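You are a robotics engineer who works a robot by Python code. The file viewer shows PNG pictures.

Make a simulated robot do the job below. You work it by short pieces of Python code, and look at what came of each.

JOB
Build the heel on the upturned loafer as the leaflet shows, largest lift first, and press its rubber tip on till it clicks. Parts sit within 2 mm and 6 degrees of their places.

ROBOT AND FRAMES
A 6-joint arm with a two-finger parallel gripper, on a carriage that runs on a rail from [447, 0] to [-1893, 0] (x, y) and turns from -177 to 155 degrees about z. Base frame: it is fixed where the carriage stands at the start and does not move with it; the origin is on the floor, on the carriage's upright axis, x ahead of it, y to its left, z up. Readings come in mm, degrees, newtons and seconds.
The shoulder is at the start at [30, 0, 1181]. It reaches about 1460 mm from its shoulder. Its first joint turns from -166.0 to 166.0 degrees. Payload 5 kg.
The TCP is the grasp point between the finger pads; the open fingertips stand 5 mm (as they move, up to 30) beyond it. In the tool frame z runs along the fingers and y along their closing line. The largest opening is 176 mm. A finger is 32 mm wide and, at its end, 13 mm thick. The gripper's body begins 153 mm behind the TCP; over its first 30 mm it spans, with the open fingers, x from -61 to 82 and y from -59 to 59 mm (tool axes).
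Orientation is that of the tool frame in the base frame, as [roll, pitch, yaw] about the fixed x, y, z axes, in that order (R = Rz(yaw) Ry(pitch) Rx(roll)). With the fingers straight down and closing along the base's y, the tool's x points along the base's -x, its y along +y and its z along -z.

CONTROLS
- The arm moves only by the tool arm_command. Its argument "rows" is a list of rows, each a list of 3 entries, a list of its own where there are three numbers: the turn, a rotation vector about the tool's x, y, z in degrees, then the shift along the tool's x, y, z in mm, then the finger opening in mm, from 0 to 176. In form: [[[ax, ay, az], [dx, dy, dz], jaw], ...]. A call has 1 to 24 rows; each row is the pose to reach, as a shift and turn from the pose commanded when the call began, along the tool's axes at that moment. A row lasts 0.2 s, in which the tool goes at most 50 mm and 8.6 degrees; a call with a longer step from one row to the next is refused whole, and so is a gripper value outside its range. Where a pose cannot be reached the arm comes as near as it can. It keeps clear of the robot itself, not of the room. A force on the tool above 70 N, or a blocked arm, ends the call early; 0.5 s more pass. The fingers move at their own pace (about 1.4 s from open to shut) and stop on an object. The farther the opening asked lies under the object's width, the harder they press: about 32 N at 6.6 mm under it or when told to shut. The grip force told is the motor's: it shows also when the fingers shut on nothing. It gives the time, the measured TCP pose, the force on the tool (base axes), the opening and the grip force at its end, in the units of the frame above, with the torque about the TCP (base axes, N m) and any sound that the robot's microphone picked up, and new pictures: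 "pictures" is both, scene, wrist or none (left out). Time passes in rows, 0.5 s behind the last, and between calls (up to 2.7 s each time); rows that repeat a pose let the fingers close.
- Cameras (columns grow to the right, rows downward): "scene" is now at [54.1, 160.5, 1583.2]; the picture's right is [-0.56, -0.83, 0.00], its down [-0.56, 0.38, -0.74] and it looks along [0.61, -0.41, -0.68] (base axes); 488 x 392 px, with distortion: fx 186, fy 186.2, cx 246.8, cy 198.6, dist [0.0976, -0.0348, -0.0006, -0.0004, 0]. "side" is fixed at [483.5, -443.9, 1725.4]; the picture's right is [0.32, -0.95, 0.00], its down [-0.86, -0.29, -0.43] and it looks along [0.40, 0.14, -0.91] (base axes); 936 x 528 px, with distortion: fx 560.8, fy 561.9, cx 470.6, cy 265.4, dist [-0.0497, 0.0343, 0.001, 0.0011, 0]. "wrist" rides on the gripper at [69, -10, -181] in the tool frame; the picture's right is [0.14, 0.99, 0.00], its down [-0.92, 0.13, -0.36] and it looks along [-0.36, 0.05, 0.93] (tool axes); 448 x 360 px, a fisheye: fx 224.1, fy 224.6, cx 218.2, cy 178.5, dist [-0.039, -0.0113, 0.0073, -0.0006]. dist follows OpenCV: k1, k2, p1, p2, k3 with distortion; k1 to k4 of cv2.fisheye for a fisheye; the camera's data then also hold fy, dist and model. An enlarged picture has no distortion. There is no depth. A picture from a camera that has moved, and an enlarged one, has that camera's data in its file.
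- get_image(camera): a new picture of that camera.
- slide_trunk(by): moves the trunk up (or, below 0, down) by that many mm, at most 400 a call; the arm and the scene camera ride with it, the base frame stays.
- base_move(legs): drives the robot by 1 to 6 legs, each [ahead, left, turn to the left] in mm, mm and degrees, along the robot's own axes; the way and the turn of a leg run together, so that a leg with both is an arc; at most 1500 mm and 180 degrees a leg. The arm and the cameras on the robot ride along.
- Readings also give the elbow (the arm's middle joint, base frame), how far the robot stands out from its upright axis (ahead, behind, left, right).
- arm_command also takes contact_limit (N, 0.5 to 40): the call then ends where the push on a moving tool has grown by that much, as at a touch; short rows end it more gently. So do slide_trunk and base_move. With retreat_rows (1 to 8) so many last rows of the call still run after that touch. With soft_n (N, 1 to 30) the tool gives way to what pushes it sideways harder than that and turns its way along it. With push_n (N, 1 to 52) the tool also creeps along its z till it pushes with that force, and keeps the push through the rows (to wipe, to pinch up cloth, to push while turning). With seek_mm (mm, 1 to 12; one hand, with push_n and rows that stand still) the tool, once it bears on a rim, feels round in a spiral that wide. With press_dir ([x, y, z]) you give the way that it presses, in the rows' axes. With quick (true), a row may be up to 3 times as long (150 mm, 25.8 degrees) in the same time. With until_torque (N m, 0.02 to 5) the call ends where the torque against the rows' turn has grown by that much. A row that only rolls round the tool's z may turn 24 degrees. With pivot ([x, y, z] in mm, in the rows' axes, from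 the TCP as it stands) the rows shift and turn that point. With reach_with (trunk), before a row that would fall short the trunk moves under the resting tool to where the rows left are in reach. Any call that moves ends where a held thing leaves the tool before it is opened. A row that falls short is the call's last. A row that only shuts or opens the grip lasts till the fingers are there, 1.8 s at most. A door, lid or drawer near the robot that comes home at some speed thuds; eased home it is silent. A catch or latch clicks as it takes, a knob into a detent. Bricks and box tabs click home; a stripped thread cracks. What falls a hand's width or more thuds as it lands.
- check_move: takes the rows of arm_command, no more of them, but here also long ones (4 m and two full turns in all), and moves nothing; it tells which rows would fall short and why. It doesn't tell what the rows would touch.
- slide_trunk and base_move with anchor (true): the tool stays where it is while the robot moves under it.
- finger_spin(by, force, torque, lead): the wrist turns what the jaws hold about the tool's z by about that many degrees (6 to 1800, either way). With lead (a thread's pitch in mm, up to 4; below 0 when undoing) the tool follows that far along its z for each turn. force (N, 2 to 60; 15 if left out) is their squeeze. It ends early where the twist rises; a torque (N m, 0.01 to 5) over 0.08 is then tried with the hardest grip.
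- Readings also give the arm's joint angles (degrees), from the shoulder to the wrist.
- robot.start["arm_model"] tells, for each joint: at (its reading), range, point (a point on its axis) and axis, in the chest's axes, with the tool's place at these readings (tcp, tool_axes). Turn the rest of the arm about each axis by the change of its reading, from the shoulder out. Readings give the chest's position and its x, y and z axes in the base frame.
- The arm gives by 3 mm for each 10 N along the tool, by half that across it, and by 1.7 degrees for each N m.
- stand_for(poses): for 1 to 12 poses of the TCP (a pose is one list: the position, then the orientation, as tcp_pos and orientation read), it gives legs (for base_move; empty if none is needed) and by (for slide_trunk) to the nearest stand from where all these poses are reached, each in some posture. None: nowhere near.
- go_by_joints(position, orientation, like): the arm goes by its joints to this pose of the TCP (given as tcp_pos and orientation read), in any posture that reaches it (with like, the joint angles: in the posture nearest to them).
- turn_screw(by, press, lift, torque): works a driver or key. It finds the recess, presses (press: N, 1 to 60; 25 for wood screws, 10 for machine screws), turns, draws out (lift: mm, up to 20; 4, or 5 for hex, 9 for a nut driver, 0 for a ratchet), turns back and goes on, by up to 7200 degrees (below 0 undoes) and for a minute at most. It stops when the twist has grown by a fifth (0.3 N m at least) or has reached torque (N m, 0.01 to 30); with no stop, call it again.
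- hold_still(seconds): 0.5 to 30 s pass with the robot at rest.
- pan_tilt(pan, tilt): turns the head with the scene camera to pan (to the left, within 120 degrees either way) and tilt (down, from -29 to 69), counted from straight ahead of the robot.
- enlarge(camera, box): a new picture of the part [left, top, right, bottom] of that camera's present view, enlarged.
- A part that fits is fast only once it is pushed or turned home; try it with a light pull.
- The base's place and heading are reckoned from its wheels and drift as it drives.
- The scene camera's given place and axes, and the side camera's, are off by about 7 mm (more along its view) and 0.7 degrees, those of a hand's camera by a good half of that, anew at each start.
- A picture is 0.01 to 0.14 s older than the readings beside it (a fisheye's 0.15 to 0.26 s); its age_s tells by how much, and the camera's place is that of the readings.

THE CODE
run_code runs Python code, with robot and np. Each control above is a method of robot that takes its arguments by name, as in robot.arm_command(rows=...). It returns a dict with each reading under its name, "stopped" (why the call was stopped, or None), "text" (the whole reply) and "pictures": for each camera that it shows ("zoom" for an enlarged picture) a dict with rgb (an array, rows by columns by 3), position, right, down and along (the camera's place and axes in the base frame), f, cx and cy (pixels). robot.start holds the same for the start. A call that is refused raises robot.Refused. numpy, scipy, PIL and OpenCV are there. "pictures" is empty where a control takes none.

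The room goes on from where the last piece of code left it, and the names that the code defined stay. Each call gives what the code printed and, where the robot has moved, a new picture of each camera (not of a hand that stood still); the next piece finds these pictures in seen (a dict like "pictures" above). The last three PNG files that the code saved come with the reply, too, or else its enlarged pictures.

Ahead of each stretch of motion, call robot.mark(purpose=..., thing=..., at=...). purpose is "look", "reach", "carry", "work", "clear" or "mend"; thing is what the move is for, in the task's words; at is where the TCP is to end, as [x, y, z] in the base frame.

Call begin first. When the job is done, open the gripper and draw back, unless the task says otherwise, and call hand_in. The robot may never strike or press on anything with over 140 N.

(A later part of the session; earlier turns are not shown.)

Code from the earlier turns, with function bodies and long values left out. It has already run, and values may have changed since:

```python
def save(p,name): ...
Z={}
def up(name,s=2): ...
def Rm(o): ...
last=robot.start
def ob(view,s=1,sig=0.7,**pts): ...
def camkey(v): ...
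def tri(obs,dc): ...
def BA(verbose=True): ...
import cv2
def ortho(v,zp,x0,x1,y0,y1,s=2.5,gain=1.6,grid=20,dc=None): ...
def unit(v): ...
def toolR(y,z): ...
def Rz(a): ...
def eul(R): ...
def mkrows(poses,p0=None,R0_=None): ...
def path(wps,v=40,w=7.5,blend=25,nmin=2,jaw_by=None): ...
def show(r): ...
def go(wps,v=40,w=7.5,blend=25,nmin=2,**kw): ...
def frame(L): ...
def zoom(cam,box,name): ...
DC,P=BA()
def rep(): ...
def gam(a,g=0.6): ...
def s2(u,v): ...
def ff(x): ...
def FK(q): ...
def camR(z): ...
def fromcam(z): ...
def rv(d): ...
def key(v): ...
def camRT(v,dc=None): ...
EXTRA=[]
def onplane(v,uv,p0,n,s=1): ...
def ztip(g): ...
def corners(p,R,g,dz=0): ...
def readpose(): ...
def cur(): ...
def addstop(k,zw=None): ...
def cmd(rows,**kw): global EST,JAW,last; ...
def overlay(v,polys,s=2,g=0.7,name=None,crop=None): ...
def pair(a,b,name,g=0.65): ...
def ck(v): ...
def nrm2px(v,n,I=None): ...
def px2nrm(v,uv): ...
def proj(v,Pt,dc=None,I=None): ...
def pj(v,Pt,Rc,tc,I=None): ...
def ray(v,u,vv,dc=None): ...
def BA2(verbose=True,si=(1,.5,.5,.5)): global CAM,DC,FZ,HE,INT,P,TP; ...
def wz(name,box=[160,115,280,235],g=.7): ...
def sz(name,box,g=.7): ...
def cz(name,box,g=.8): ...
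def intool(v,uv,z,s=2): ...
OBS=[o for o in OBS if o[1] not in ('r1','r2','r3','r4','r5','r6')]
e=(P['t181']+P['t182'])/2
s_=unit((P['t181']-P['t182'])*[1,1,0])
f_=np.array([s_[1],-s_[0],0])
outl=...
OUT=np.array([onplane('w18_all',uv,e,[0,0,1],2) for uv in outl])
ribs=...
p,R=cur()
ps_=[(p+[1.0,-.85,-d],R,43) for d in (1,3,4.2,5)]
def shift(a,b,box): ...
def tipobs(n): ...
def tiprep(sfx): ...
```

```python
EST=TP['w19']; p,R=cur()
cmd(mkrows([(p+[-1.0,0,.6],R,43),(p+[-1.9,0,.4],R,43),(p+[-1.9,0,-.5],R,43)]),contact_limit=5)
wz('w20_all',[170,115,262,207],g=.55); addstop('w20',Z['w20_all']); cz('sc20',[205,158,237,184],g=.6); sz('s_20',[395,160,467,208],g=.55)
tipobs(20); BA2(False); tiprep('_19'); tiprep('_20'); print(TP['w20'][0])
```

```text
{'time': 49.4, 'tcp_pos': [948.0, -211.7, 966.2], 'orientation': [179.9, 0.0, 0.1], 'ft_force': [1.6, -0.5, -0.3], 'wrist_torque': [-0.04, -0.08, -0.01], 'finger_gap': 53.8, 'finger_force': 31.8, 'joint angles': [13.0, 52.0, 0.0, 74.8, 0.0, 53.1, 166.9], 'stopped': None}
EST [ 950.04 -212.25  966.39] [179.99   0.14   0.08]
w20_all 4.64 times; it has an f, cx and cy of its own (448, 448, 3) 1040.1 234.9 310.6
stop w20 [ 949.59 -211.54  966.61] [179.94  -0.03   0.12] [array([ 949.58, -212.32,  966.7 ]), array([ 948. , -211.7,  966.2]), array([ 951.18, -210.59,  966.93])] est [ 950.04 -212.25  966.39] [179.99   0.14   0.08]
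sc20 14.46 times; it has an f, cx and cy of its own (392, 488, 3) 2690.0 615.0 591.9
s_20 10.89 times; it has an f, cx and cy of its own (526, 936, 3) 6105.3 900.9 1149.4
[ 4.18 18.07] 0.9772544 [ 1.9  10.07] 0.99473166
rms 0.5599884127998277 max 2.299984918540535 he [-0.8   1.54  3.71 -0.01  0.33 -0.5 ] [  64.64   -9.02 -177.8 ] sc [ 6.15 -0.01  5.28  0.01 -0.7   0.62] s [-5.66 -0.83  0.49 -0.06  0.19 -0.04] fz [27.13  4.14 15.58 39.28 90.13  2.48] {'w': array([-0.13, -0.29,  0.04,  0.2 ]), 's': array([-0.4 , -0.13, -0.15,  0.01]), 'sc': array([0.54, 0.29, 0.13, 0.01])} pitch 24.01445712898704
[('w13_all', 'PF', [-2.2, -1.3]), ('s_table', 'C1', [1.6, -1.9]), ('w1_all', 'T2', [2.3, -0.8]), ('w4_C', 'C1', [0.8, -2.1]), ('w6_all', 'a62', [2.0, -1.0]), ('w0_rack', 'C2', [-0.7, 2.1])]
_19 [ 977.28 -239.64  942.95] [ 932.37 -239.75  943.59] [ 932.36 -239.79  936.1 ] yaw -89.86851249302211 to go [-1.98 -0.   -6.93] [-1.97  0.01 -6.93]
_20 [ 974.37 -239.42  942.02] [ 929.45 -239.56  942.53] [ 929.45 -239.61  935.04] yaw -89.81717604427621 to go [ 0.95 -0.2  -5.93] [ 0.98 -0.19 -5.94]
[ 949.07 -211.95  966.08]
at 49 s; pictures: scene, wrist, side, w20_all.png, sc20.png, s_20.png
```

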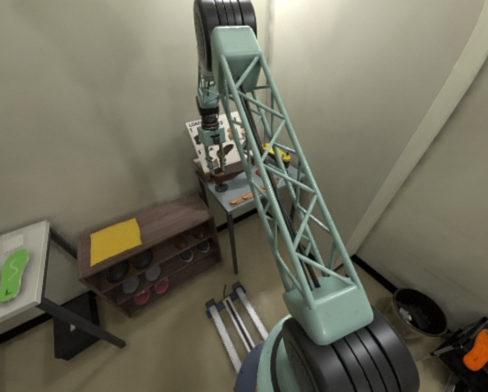

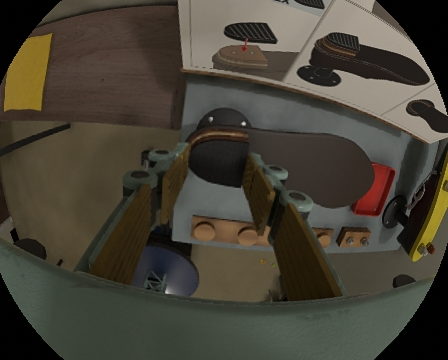

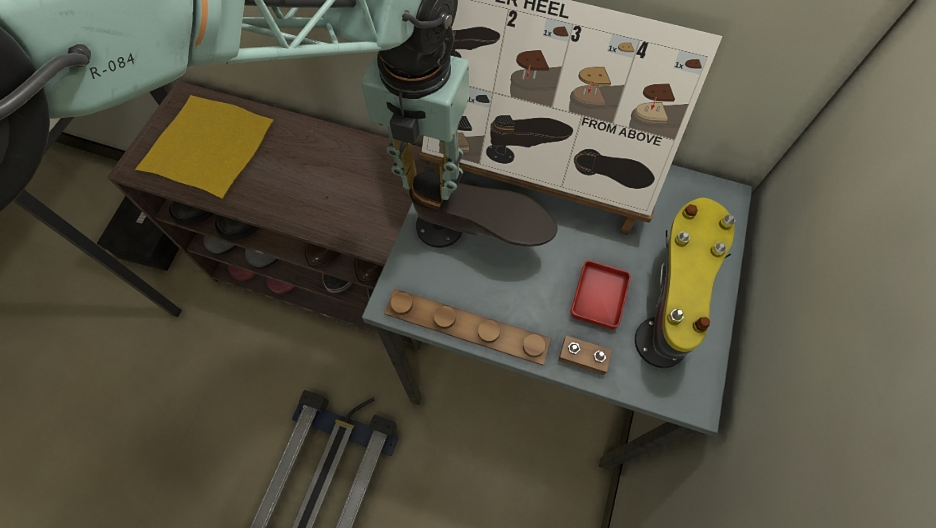

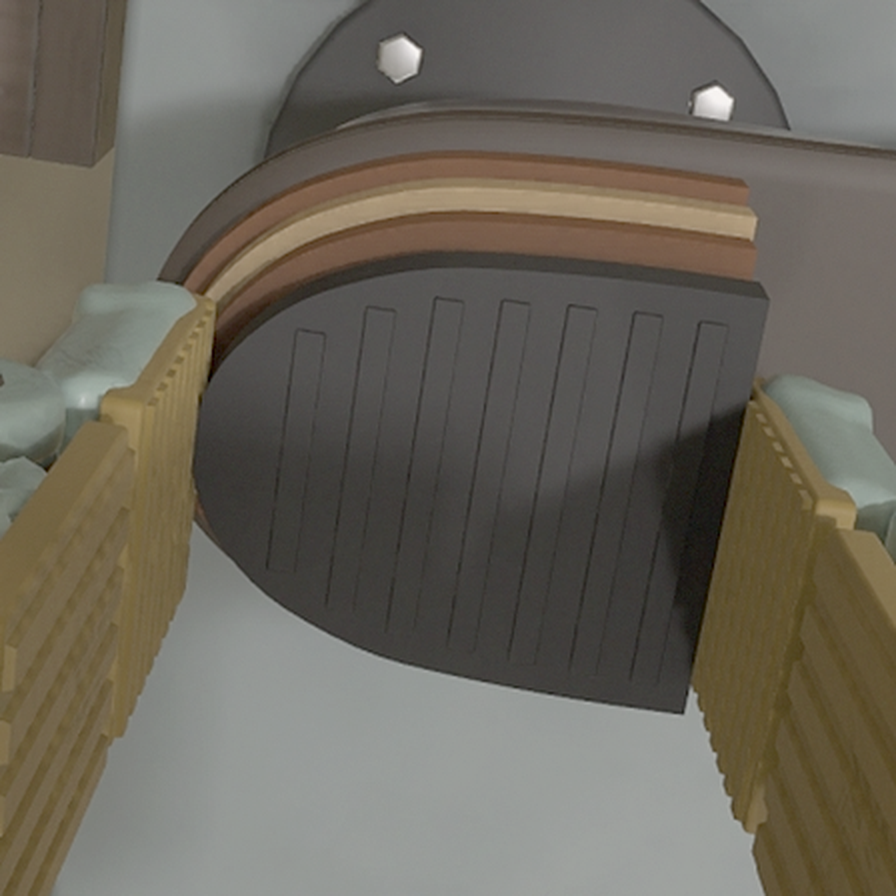

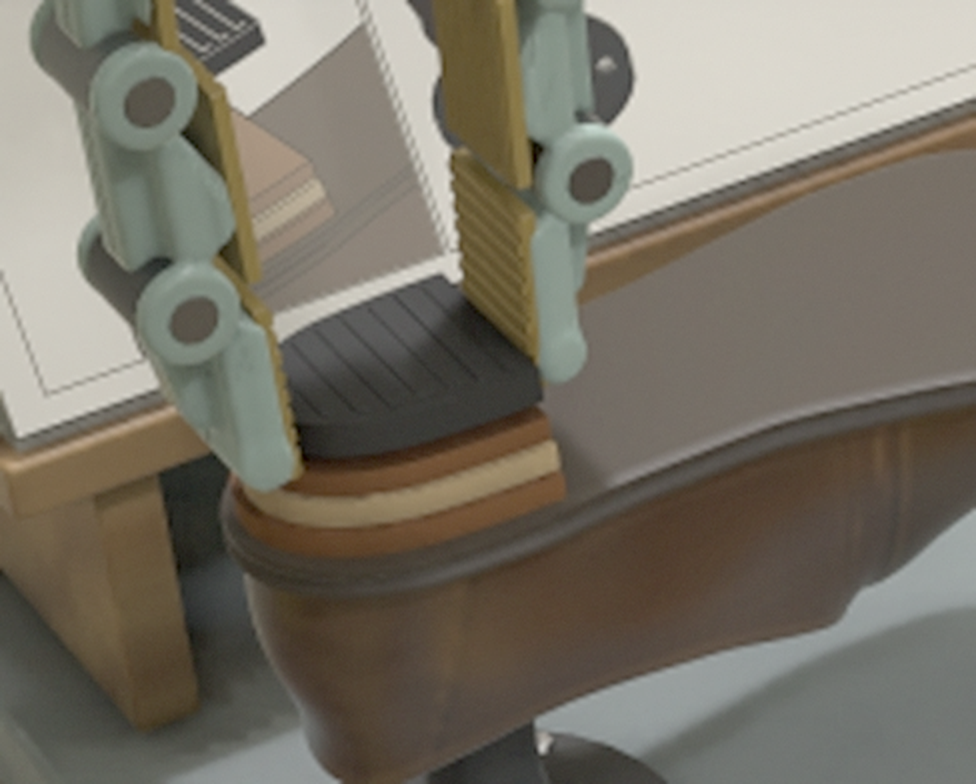

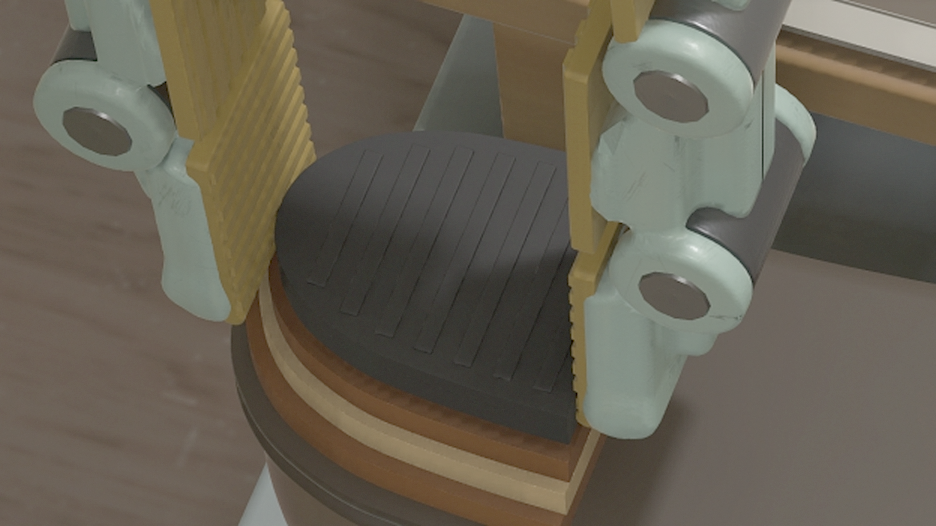

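```python
EST=TP['w20']; p,R=cur()
robot.mark(purpose='work',thing='rubber tip',at=(p+[1,-.2,-3]).tolist())
cmd(mkrows([(p+[.8,-.2,-d],R,43) for d in (1,2.5,4,5.5,7,8.5,10,11,11)]),contact_limit=35)
wz('w21_all',[170,115,262,207],g=.55); addstop('w21',Z['w21_all']); cz('sc21',[205,158,237,184],g=.6); sz('s_21',[395,160,467,208],g=.55)
print(last['text'])
```

```text
{'time': 51.4, 'tcp_pos': [949.5, -212.6, 963.1], 'orientation': [179.9, 0.1, 0.1], 'ft_force': [-4.0, -0.7, 16.5], 'wrist_torque': [0.05, 0.12, 0.0], 'finger_gap': 53.8, 'finger_force': 31.7, 'joint angles': [13.0, 52.4, 0.0, 74.5, 0.0, 53.2, 166.9], 'stopped': None}
['heard: snap']
EST reset from [ 949.87 -212.15  955.08]
EST [ 949.5 -212.6  963.1] [179.9   0.1   0.1]
w21_all 4.64 times; it has an f, cx and cy of its own (448, 448, 3) 1040.1 234.9 310.6
stop w21 [ 950.52 -212.25  963.12] [179.97   0.07   0.11] [array([ 950.5 , -212.53,  962.22]), array([ 949.5, -212.6,  963.1]), array([ 951.57, -211.62,  964.02])] est [ 949.5 -212.6  963.1] [179.9   0.1   0.1]
sc21 14.46 times; it has an f, cx and cy of its own (392, 488, 3) 2690.0 615.0 591.9
s_21 10.89 times; it has an f, cx and cy of its own (526, 936, 3) 6105.3 900.9 1149.4
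time: 51.4
tcp_pos: [949.5, -212.6, 963.1]
orientation: [179.9, 0.1, 0.1]
ft_force: [-4.0, -0.7, 16.5]
wrist_torque: [0.05, 0.12, 0.0]
finger_gap: 53.8
finger_force: 31.7
joint angles: [13.0, 52.4, 0.0, 74.5, 0.0, 53.2, 166.9]
elbow: [559.1, -122.2, 1542.2]
joints allow a turn about the tool's z of: [0.0, -340.0]
trunk travel left (down, up): [-148.0, 202.0]
robot x, y, heading: [-1.8, 2.1, -0.1]
stands out: [1040.0, 2123.0, 354.0, 272.0]
chest position: [-1.8, -0.6, 1181.7]
chest axes: [[1.0, 0.0, 0.0008], [0.0, 1.0, -0.0001], [-0.0008, 0.0001, 1.0]]
head pan, tilt: [-33.7, 42.7]
heard: snap
at 51 s; pictures: scene, wrist, side, w21_all.png, sc21.png, s_21.png
```

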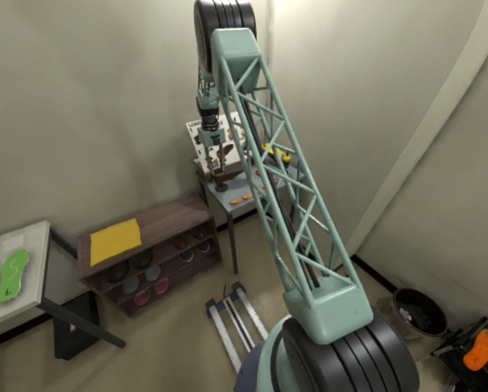

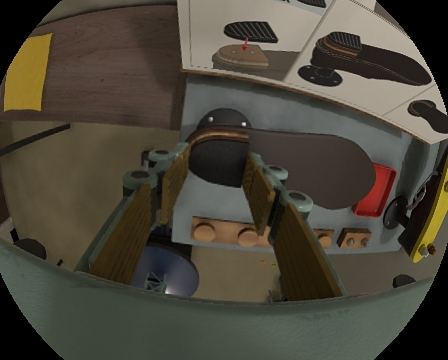

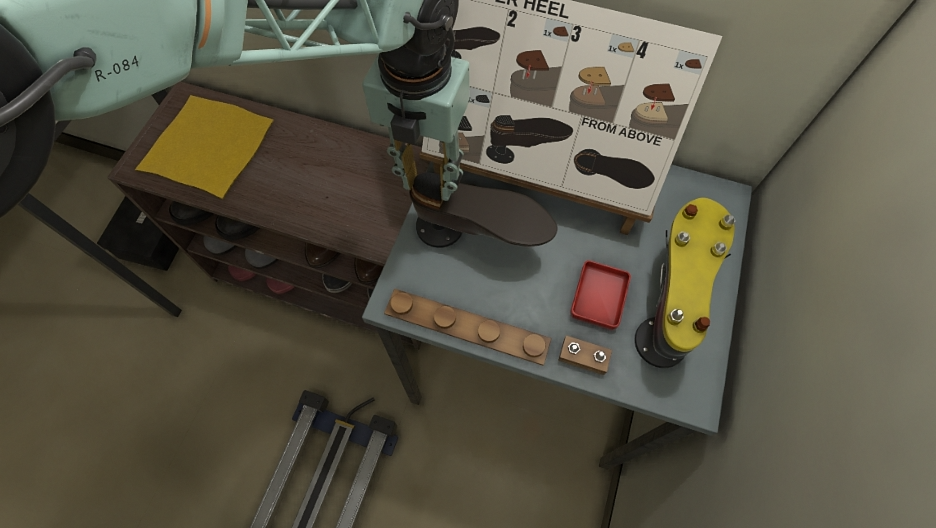

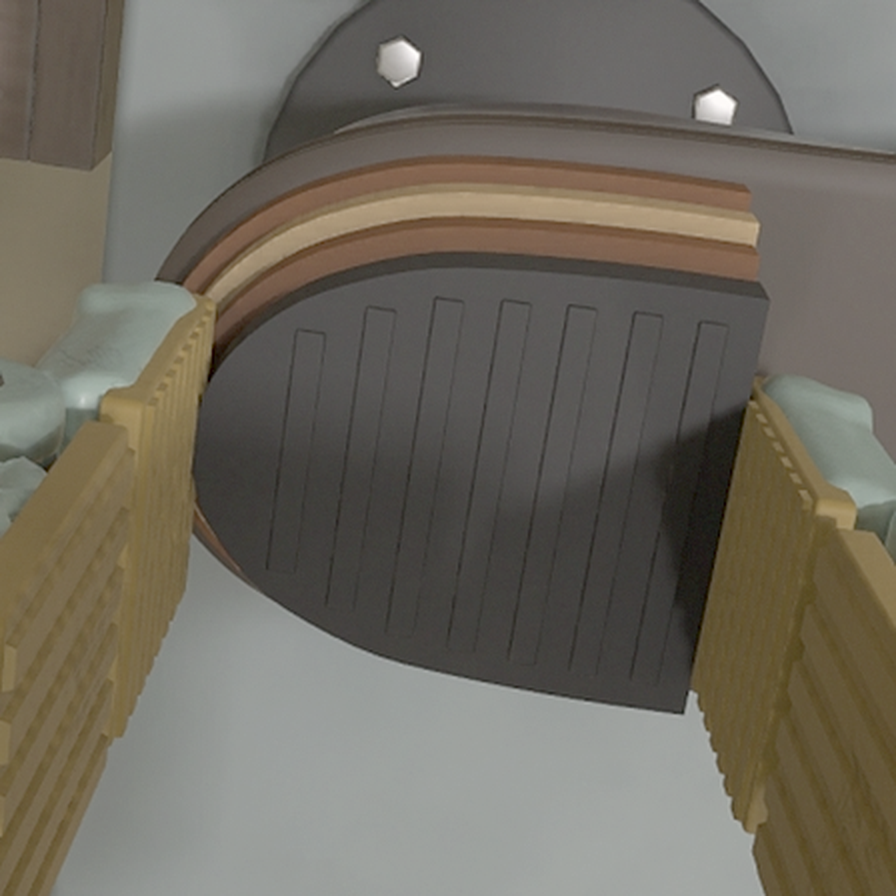

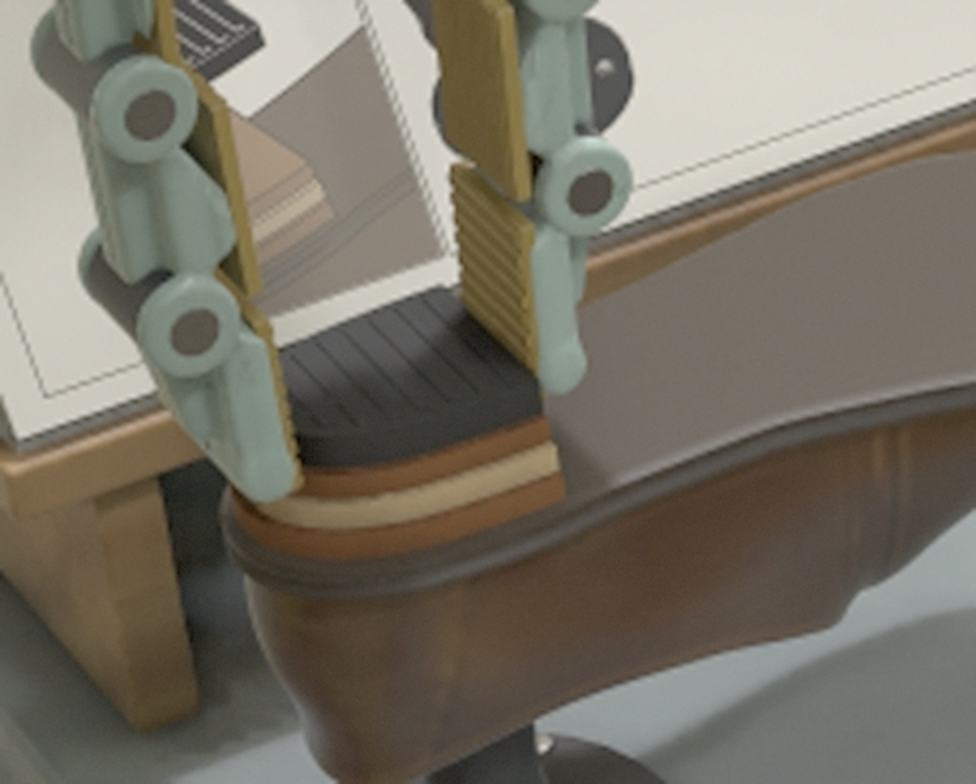

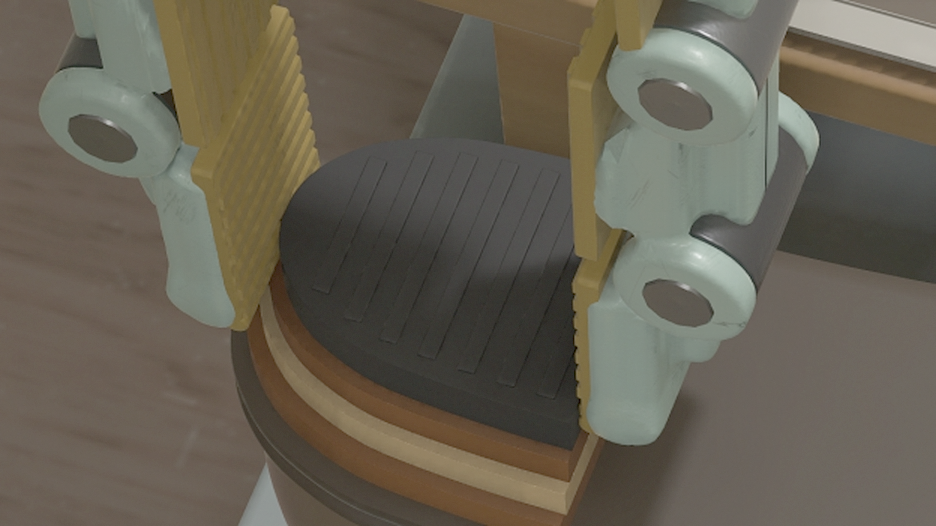

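```python
robot.mark(purpose='work',thing='rubber tip',at=[950,-212.2,963.5])
cmd([[[0,0,0],[-.3,0,-d],43] for d in (4,7.5,9,10,10,10)])
cz('sc22',[205,158,237,184],g=.6); sz('s_22',[395,160,467,208],g=.55)
print(shift('s_21','s_22',(330,170,555,370)))
```

```text
{'time': 52.7, 'tcp_pos': [949.5, -212.6, 963.1], 'orientation': [179.9, 0.2, 0.1], 'ft_force': [-1.3, -2.0, -1.8], 'wrist_torque': [-0.02, -0.02, -0.01], 'finger_gap': 53.8, 'finger_force': 31.7, 'joint angles': [13.0, 52.3, 0.0, 74.6, -0.1, 53.2, 167.0], 'stopped': None}
['mean force: [-1.09, -2.41, -2.26]']
EST reset from [ 949.22 -212.58  973.1 ]
EST [ 949.5 -212.6  963.1] [179.9   0.2   0.1]
sc22 14.46 times; it has an f, cx and cy of its own (392, 488, 3) 2690.0 615.0 591.9
s_22 10.89 times; it has an f, cx and cy of its own (526, 936, 3) 6105.3 900.9 1149.4
(array([-0.03, -0.15]), np.float32(0.9865149))
at 53 s; pictures: scene, wrist, side, sc22.png, s_22.png
```

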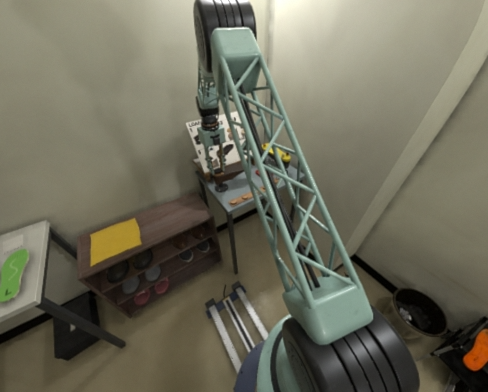

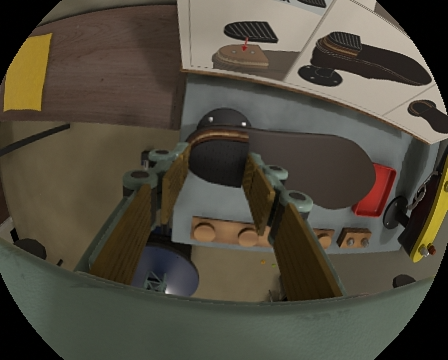

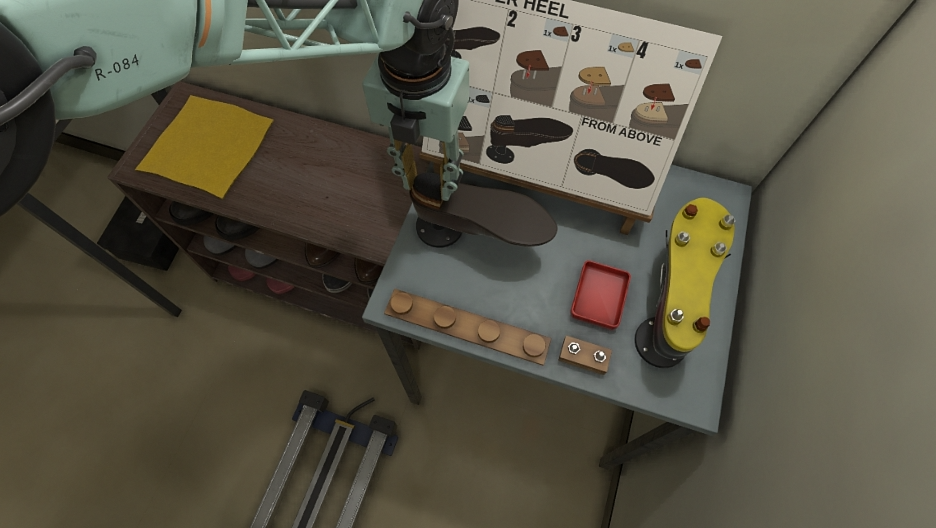

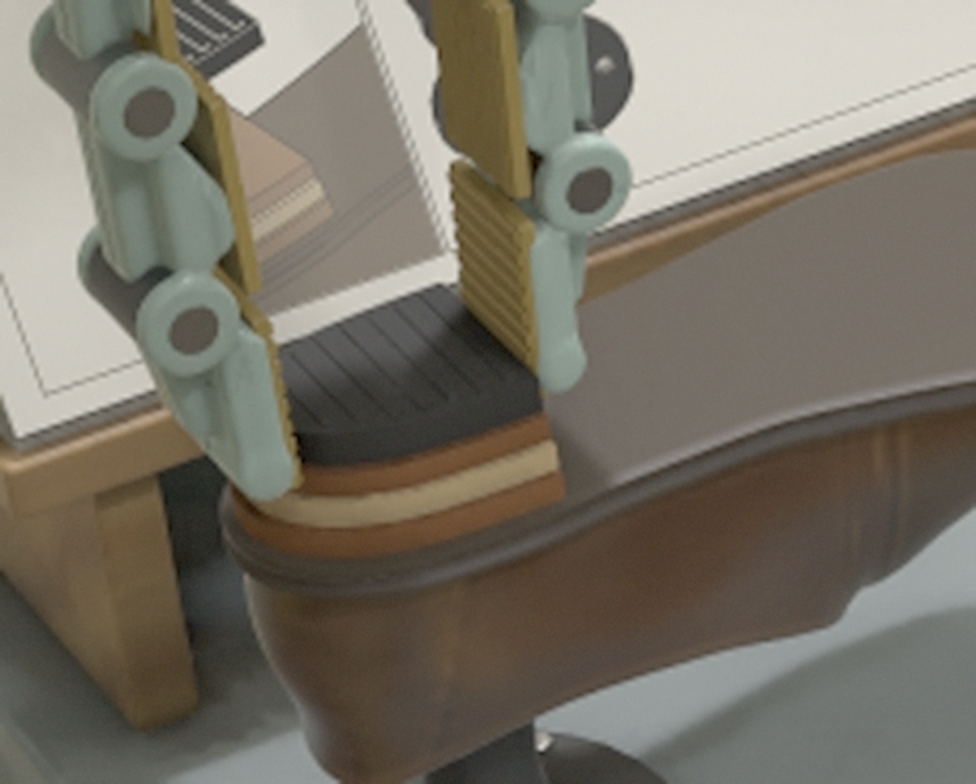

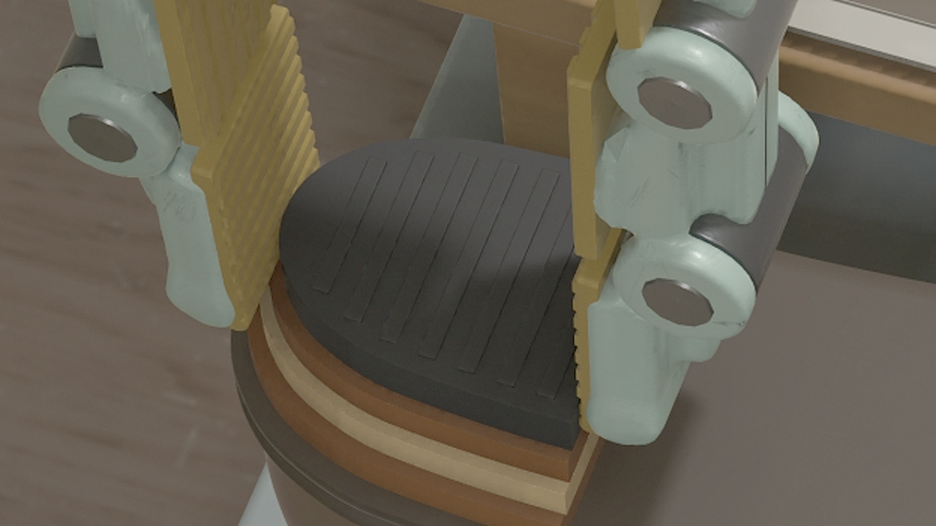

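```python
r=cmd([[[0,0,0],[0,.2,-1.5],43]]*3)
sz('s_23',[395,160,467,208],g=.55); d,q=shift('s_21','s_23',(330,170,555,370)); print(d,q)
if r['ft_force'][2]<-3 and np.linalg.norm(d)<1.5:
    EST=(np.array([950,-212.3,966.]),Rm([179.9,.1,.1])); p,R=cur()
    end=p+[-70,0,130]
    robot.mark(purpose='clear',thing='rubber tip',at=end.tolist())
    cmd(mkrows([(p+[0,0,-2],R,43),(p+[0,0,-2],R,72),(p+[0,0,10],R,80),(p+[-2,0,36],R,90),(p+[-18,0,68],R,100),(p+[-42,0,98],R,100),(p+[-62,0,121],R,100),(end,R,100)]))
```

```text
{'time': 53.4, 'tcp_pos': [949.5, -212.6, 963.1], 'orientation': [179.9, 0.1, 0.1], 'ft_force': [2.2, -1.1, -7.1], 'wrist_torque': [0.0, -0.02, -0.01], 'finger_gap': 53.8, 'finger_force': 31.3, 'joint angles': [13.0, 52.2, 0.0, 74.7, 0.0, 53.1, 166.9], 'stopped': None}
['mean force: [2.75, -3.21, -7.3]']
EST [ 949.51 -212.8   964.6 ] [179.9   0.2   0.1]
s_23 10.89 times; it has an f, cx and cy of its own (526, 936, 3) 6105.3 900.9 1149.4
[-0.04 -0.14] 0.9875994
{'time': 55.9, 'tcp_pos': [881.0, -211.1, 1098.9], 'orientation': [179.9, -0.3, 0.1], 'ft_force': [0.4, -0.3, 0.1], 'wrist_torque': [0.05, 0.05, 0.04], 'finger_gap': 99.9, 'finger_force': 0.0, 'joint angles': [14.0, 40.2, 0.0, 82.5, 0.0, 57.0, 165.9], 'stopped': None}
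EST [ 880.  -212.3 1096. ] [179.9   0.1   0.1]
at 56 s; pictures: scene, wrist, side, s_23.png
```

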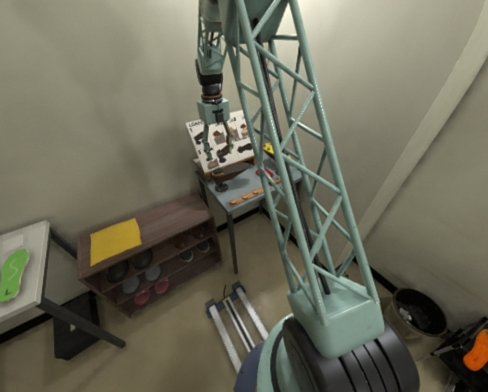

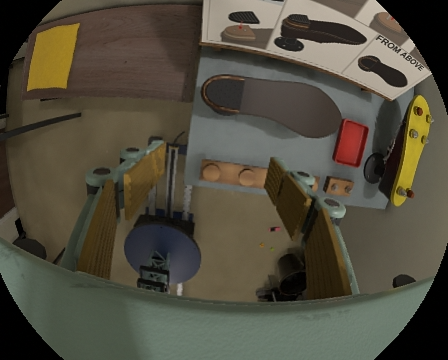

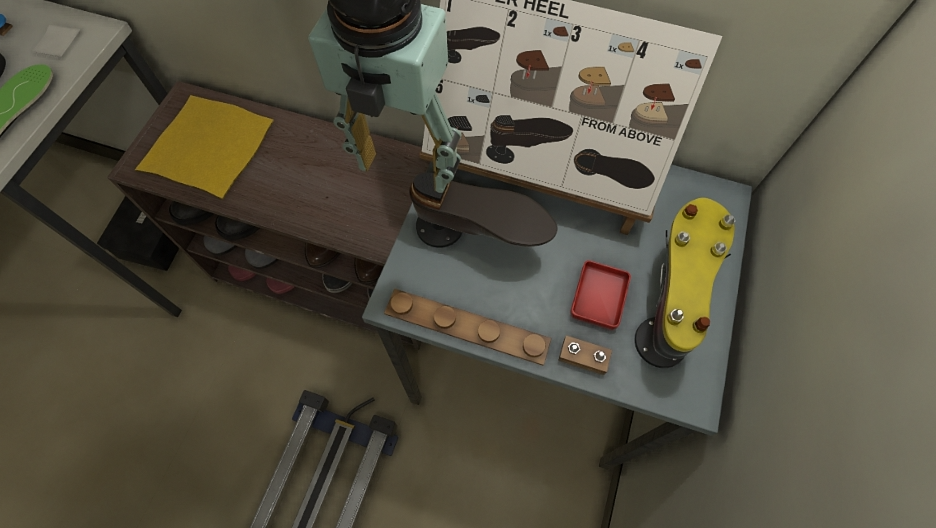

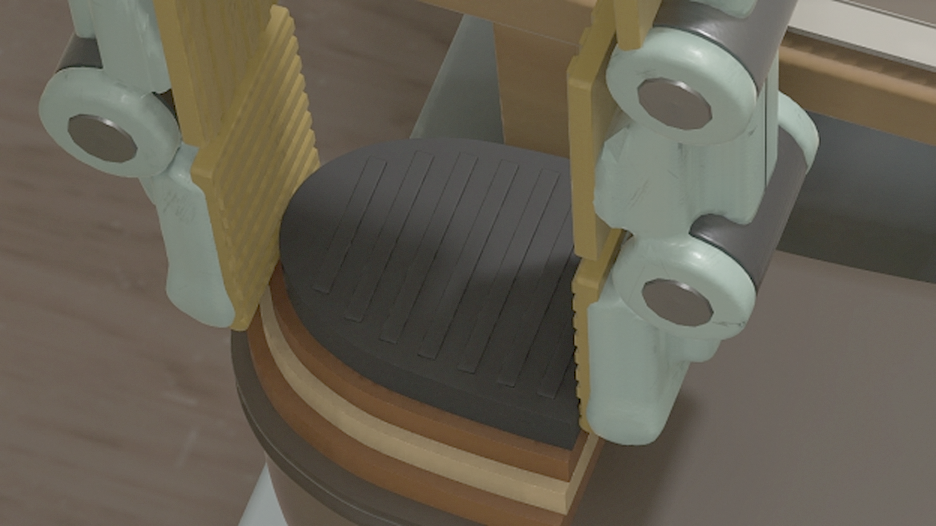

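```python
cz('sc24',[205,158,237,184],g=.6); sz('s_24',[395,166,467,214],g=.55); wz('w24_all',[190,70,254,134],g=.55)
```

```text
sc24 14.46 times; it has an f, cx and cy of its own (392, 488, 3) 2690.0 615.0 591.9
s_24 10.91 times; it has an f, cx and cy of its own (526, 936, 3) 6115.7 901.2 1085.6
w24_all 5.96 times; it has an f, cx and cy of its own (448, 448, 3) 1334.6 198.2 716.1
at 56 s; pictures: sc24.png, s_24.png, w24_all.png
```

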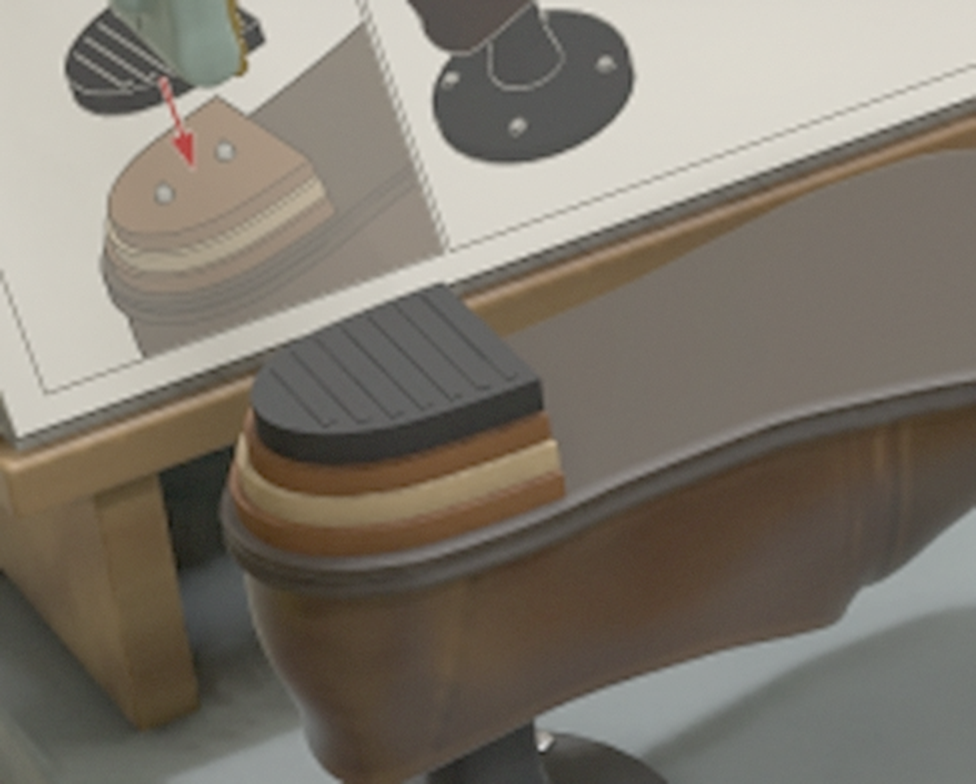

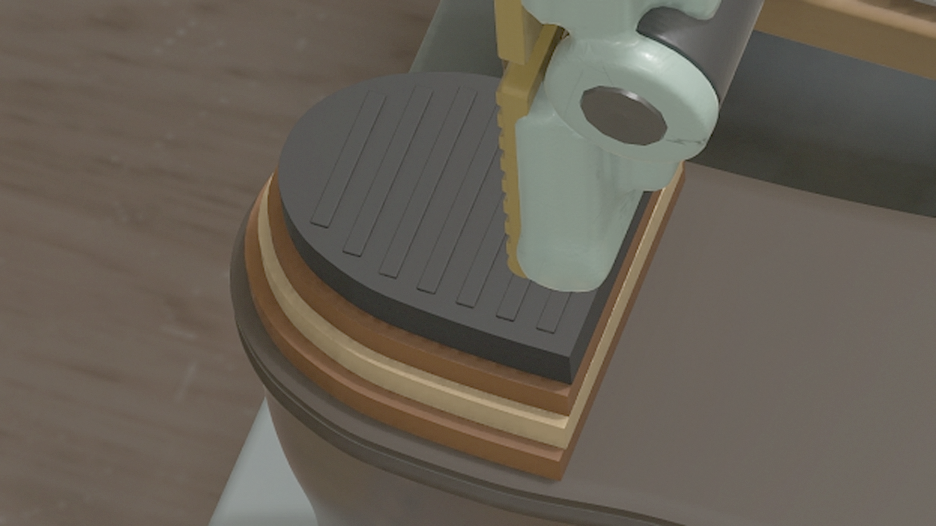

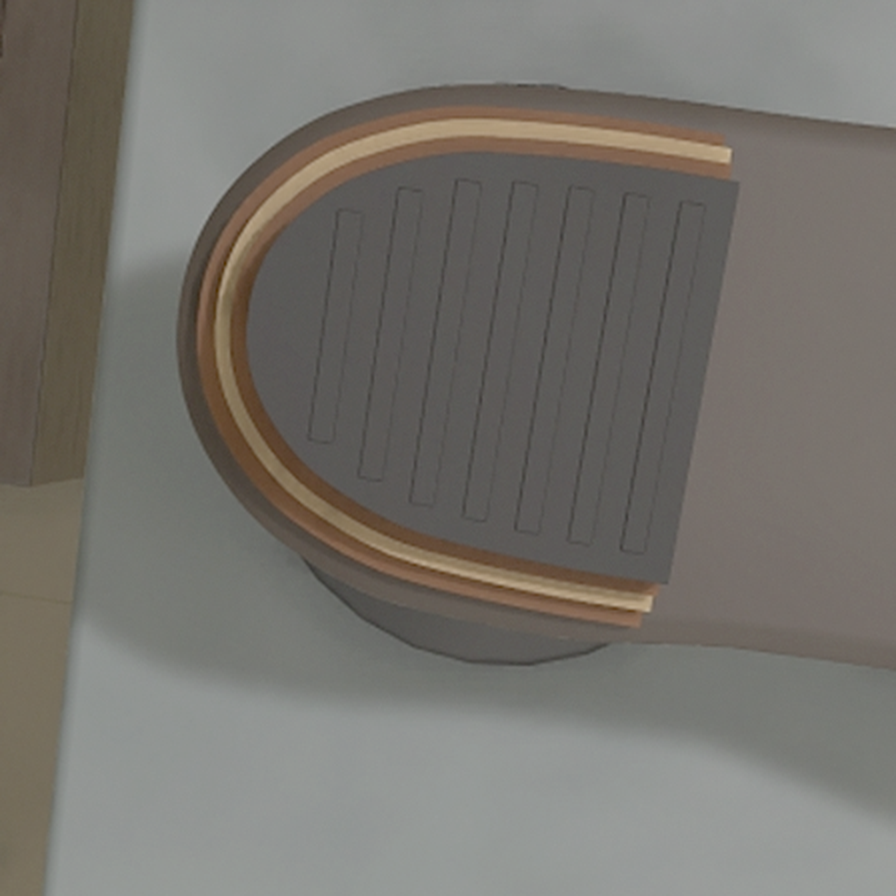

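```python
addstop('w24',Z['w24_all'])
ob('w24_all',2,sig=1,fT1=(739,182),fT2=(667,584),bs2=(651,612),a62=(640,627),c151=(731,165))
ob('s_24',sig=1,fT2=(569,356)); ob('sc24',2,fT1=(443,283),fT2=(541,381))
BA2(False)
pm=(P['PF']+P['PB'])/2; a0=np.degrees(np.arctan2(*(P['PF']-P['PB'])[1::-1]))
for n,u1,u2,z in (('large',(726,135),(640,627),919.8),('middle',(731,148),(651,612),925.8),('small',(731,165),(655,598),931.8),('tip',(739,182),(667,584),939.4)):
    a,b=[onplane('w24_all',u,[0,0,z],[0,0,1],2) for u in (u1,u2)]; s_=unit(a-b); f_=np.array([s_[1],-s_[0],0])
    print(n,'width',round(np.linalg.norm(a-b),1),'offset',((a+b)/2-27*f_-pm)[:2],'turn',round(np.degrees(np.arctan2(f_[1],f_[0]))-a0,1))
print(P['fT1'],P['fT2'],P['c152'],P['bs2'],P['a62'],P['PFb'])
```

```text
stop w24 [ 881.02 -211.35 1098.57] [179.9   -0.32   0.1 ] [array([ 879.54, -211.83, 1098.85]), array([ 881. , -211.1, 1098.9]), array([ 882.51, -211.13, 1097.98])] est [ 880.  -212.3 1096. ] [179.9   0.1   0.1]
rms 0.5586287445998032 max 2.3088247742144983 he [-0.8   1.54  3.76  0.01  0.34 -0.49] [  64.62   -9.01 -177.75] sc [ 6.12 -0.17  5.3   0.   -0.68  0.61] s [-5.46 -0.71  0.53 -0.06  0.18 -0.04] fz [27.13  4.15 15.58 39.28 90.12  2.47] {'w': array([-0.15, -0.28,  0.01,  0.17]), 's': array([-0.4 , -0.13, -0.15,  0.  ]), 'sc': array([0.53, 0.31, 0.12, 0.02])} pitch 24.014991343403832
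[('w13_all', 'PF', [-2.2, -1.3]), ('s_table', 'C1', [1.6, -1.9]), ('w1_all', 'T2', [2.3, -0.8]), ('w4_C', 'C1', [0.8, -2.1]), ('sc18', 't18u', [1.5, 1.7]), ('w0_rack', 'C2', [-0.7, 2.1])]
large width 57.7 offset [0.27 0.54] turn -0.1
middle width 53.4 offset [0.39 0.21] turn 0.2
small width 49.1 offset [0.29 0.59] turn -0.0
tip width 44.6 offset [0.27 0.21] turn -0.2
[ 975.25 -239.65  939.59] [ 930.67 -239.4   939.65] [ 928.58 -239.8   931.98] [ 926.45 -239.52  925.35] [ 924.29 -239.14  919.09] [ 952.78 -224.52  914.25]
at 56 s; pictures: none, as the robot has not moved
```

Request:
hand_in()

```text
Handed in.
```

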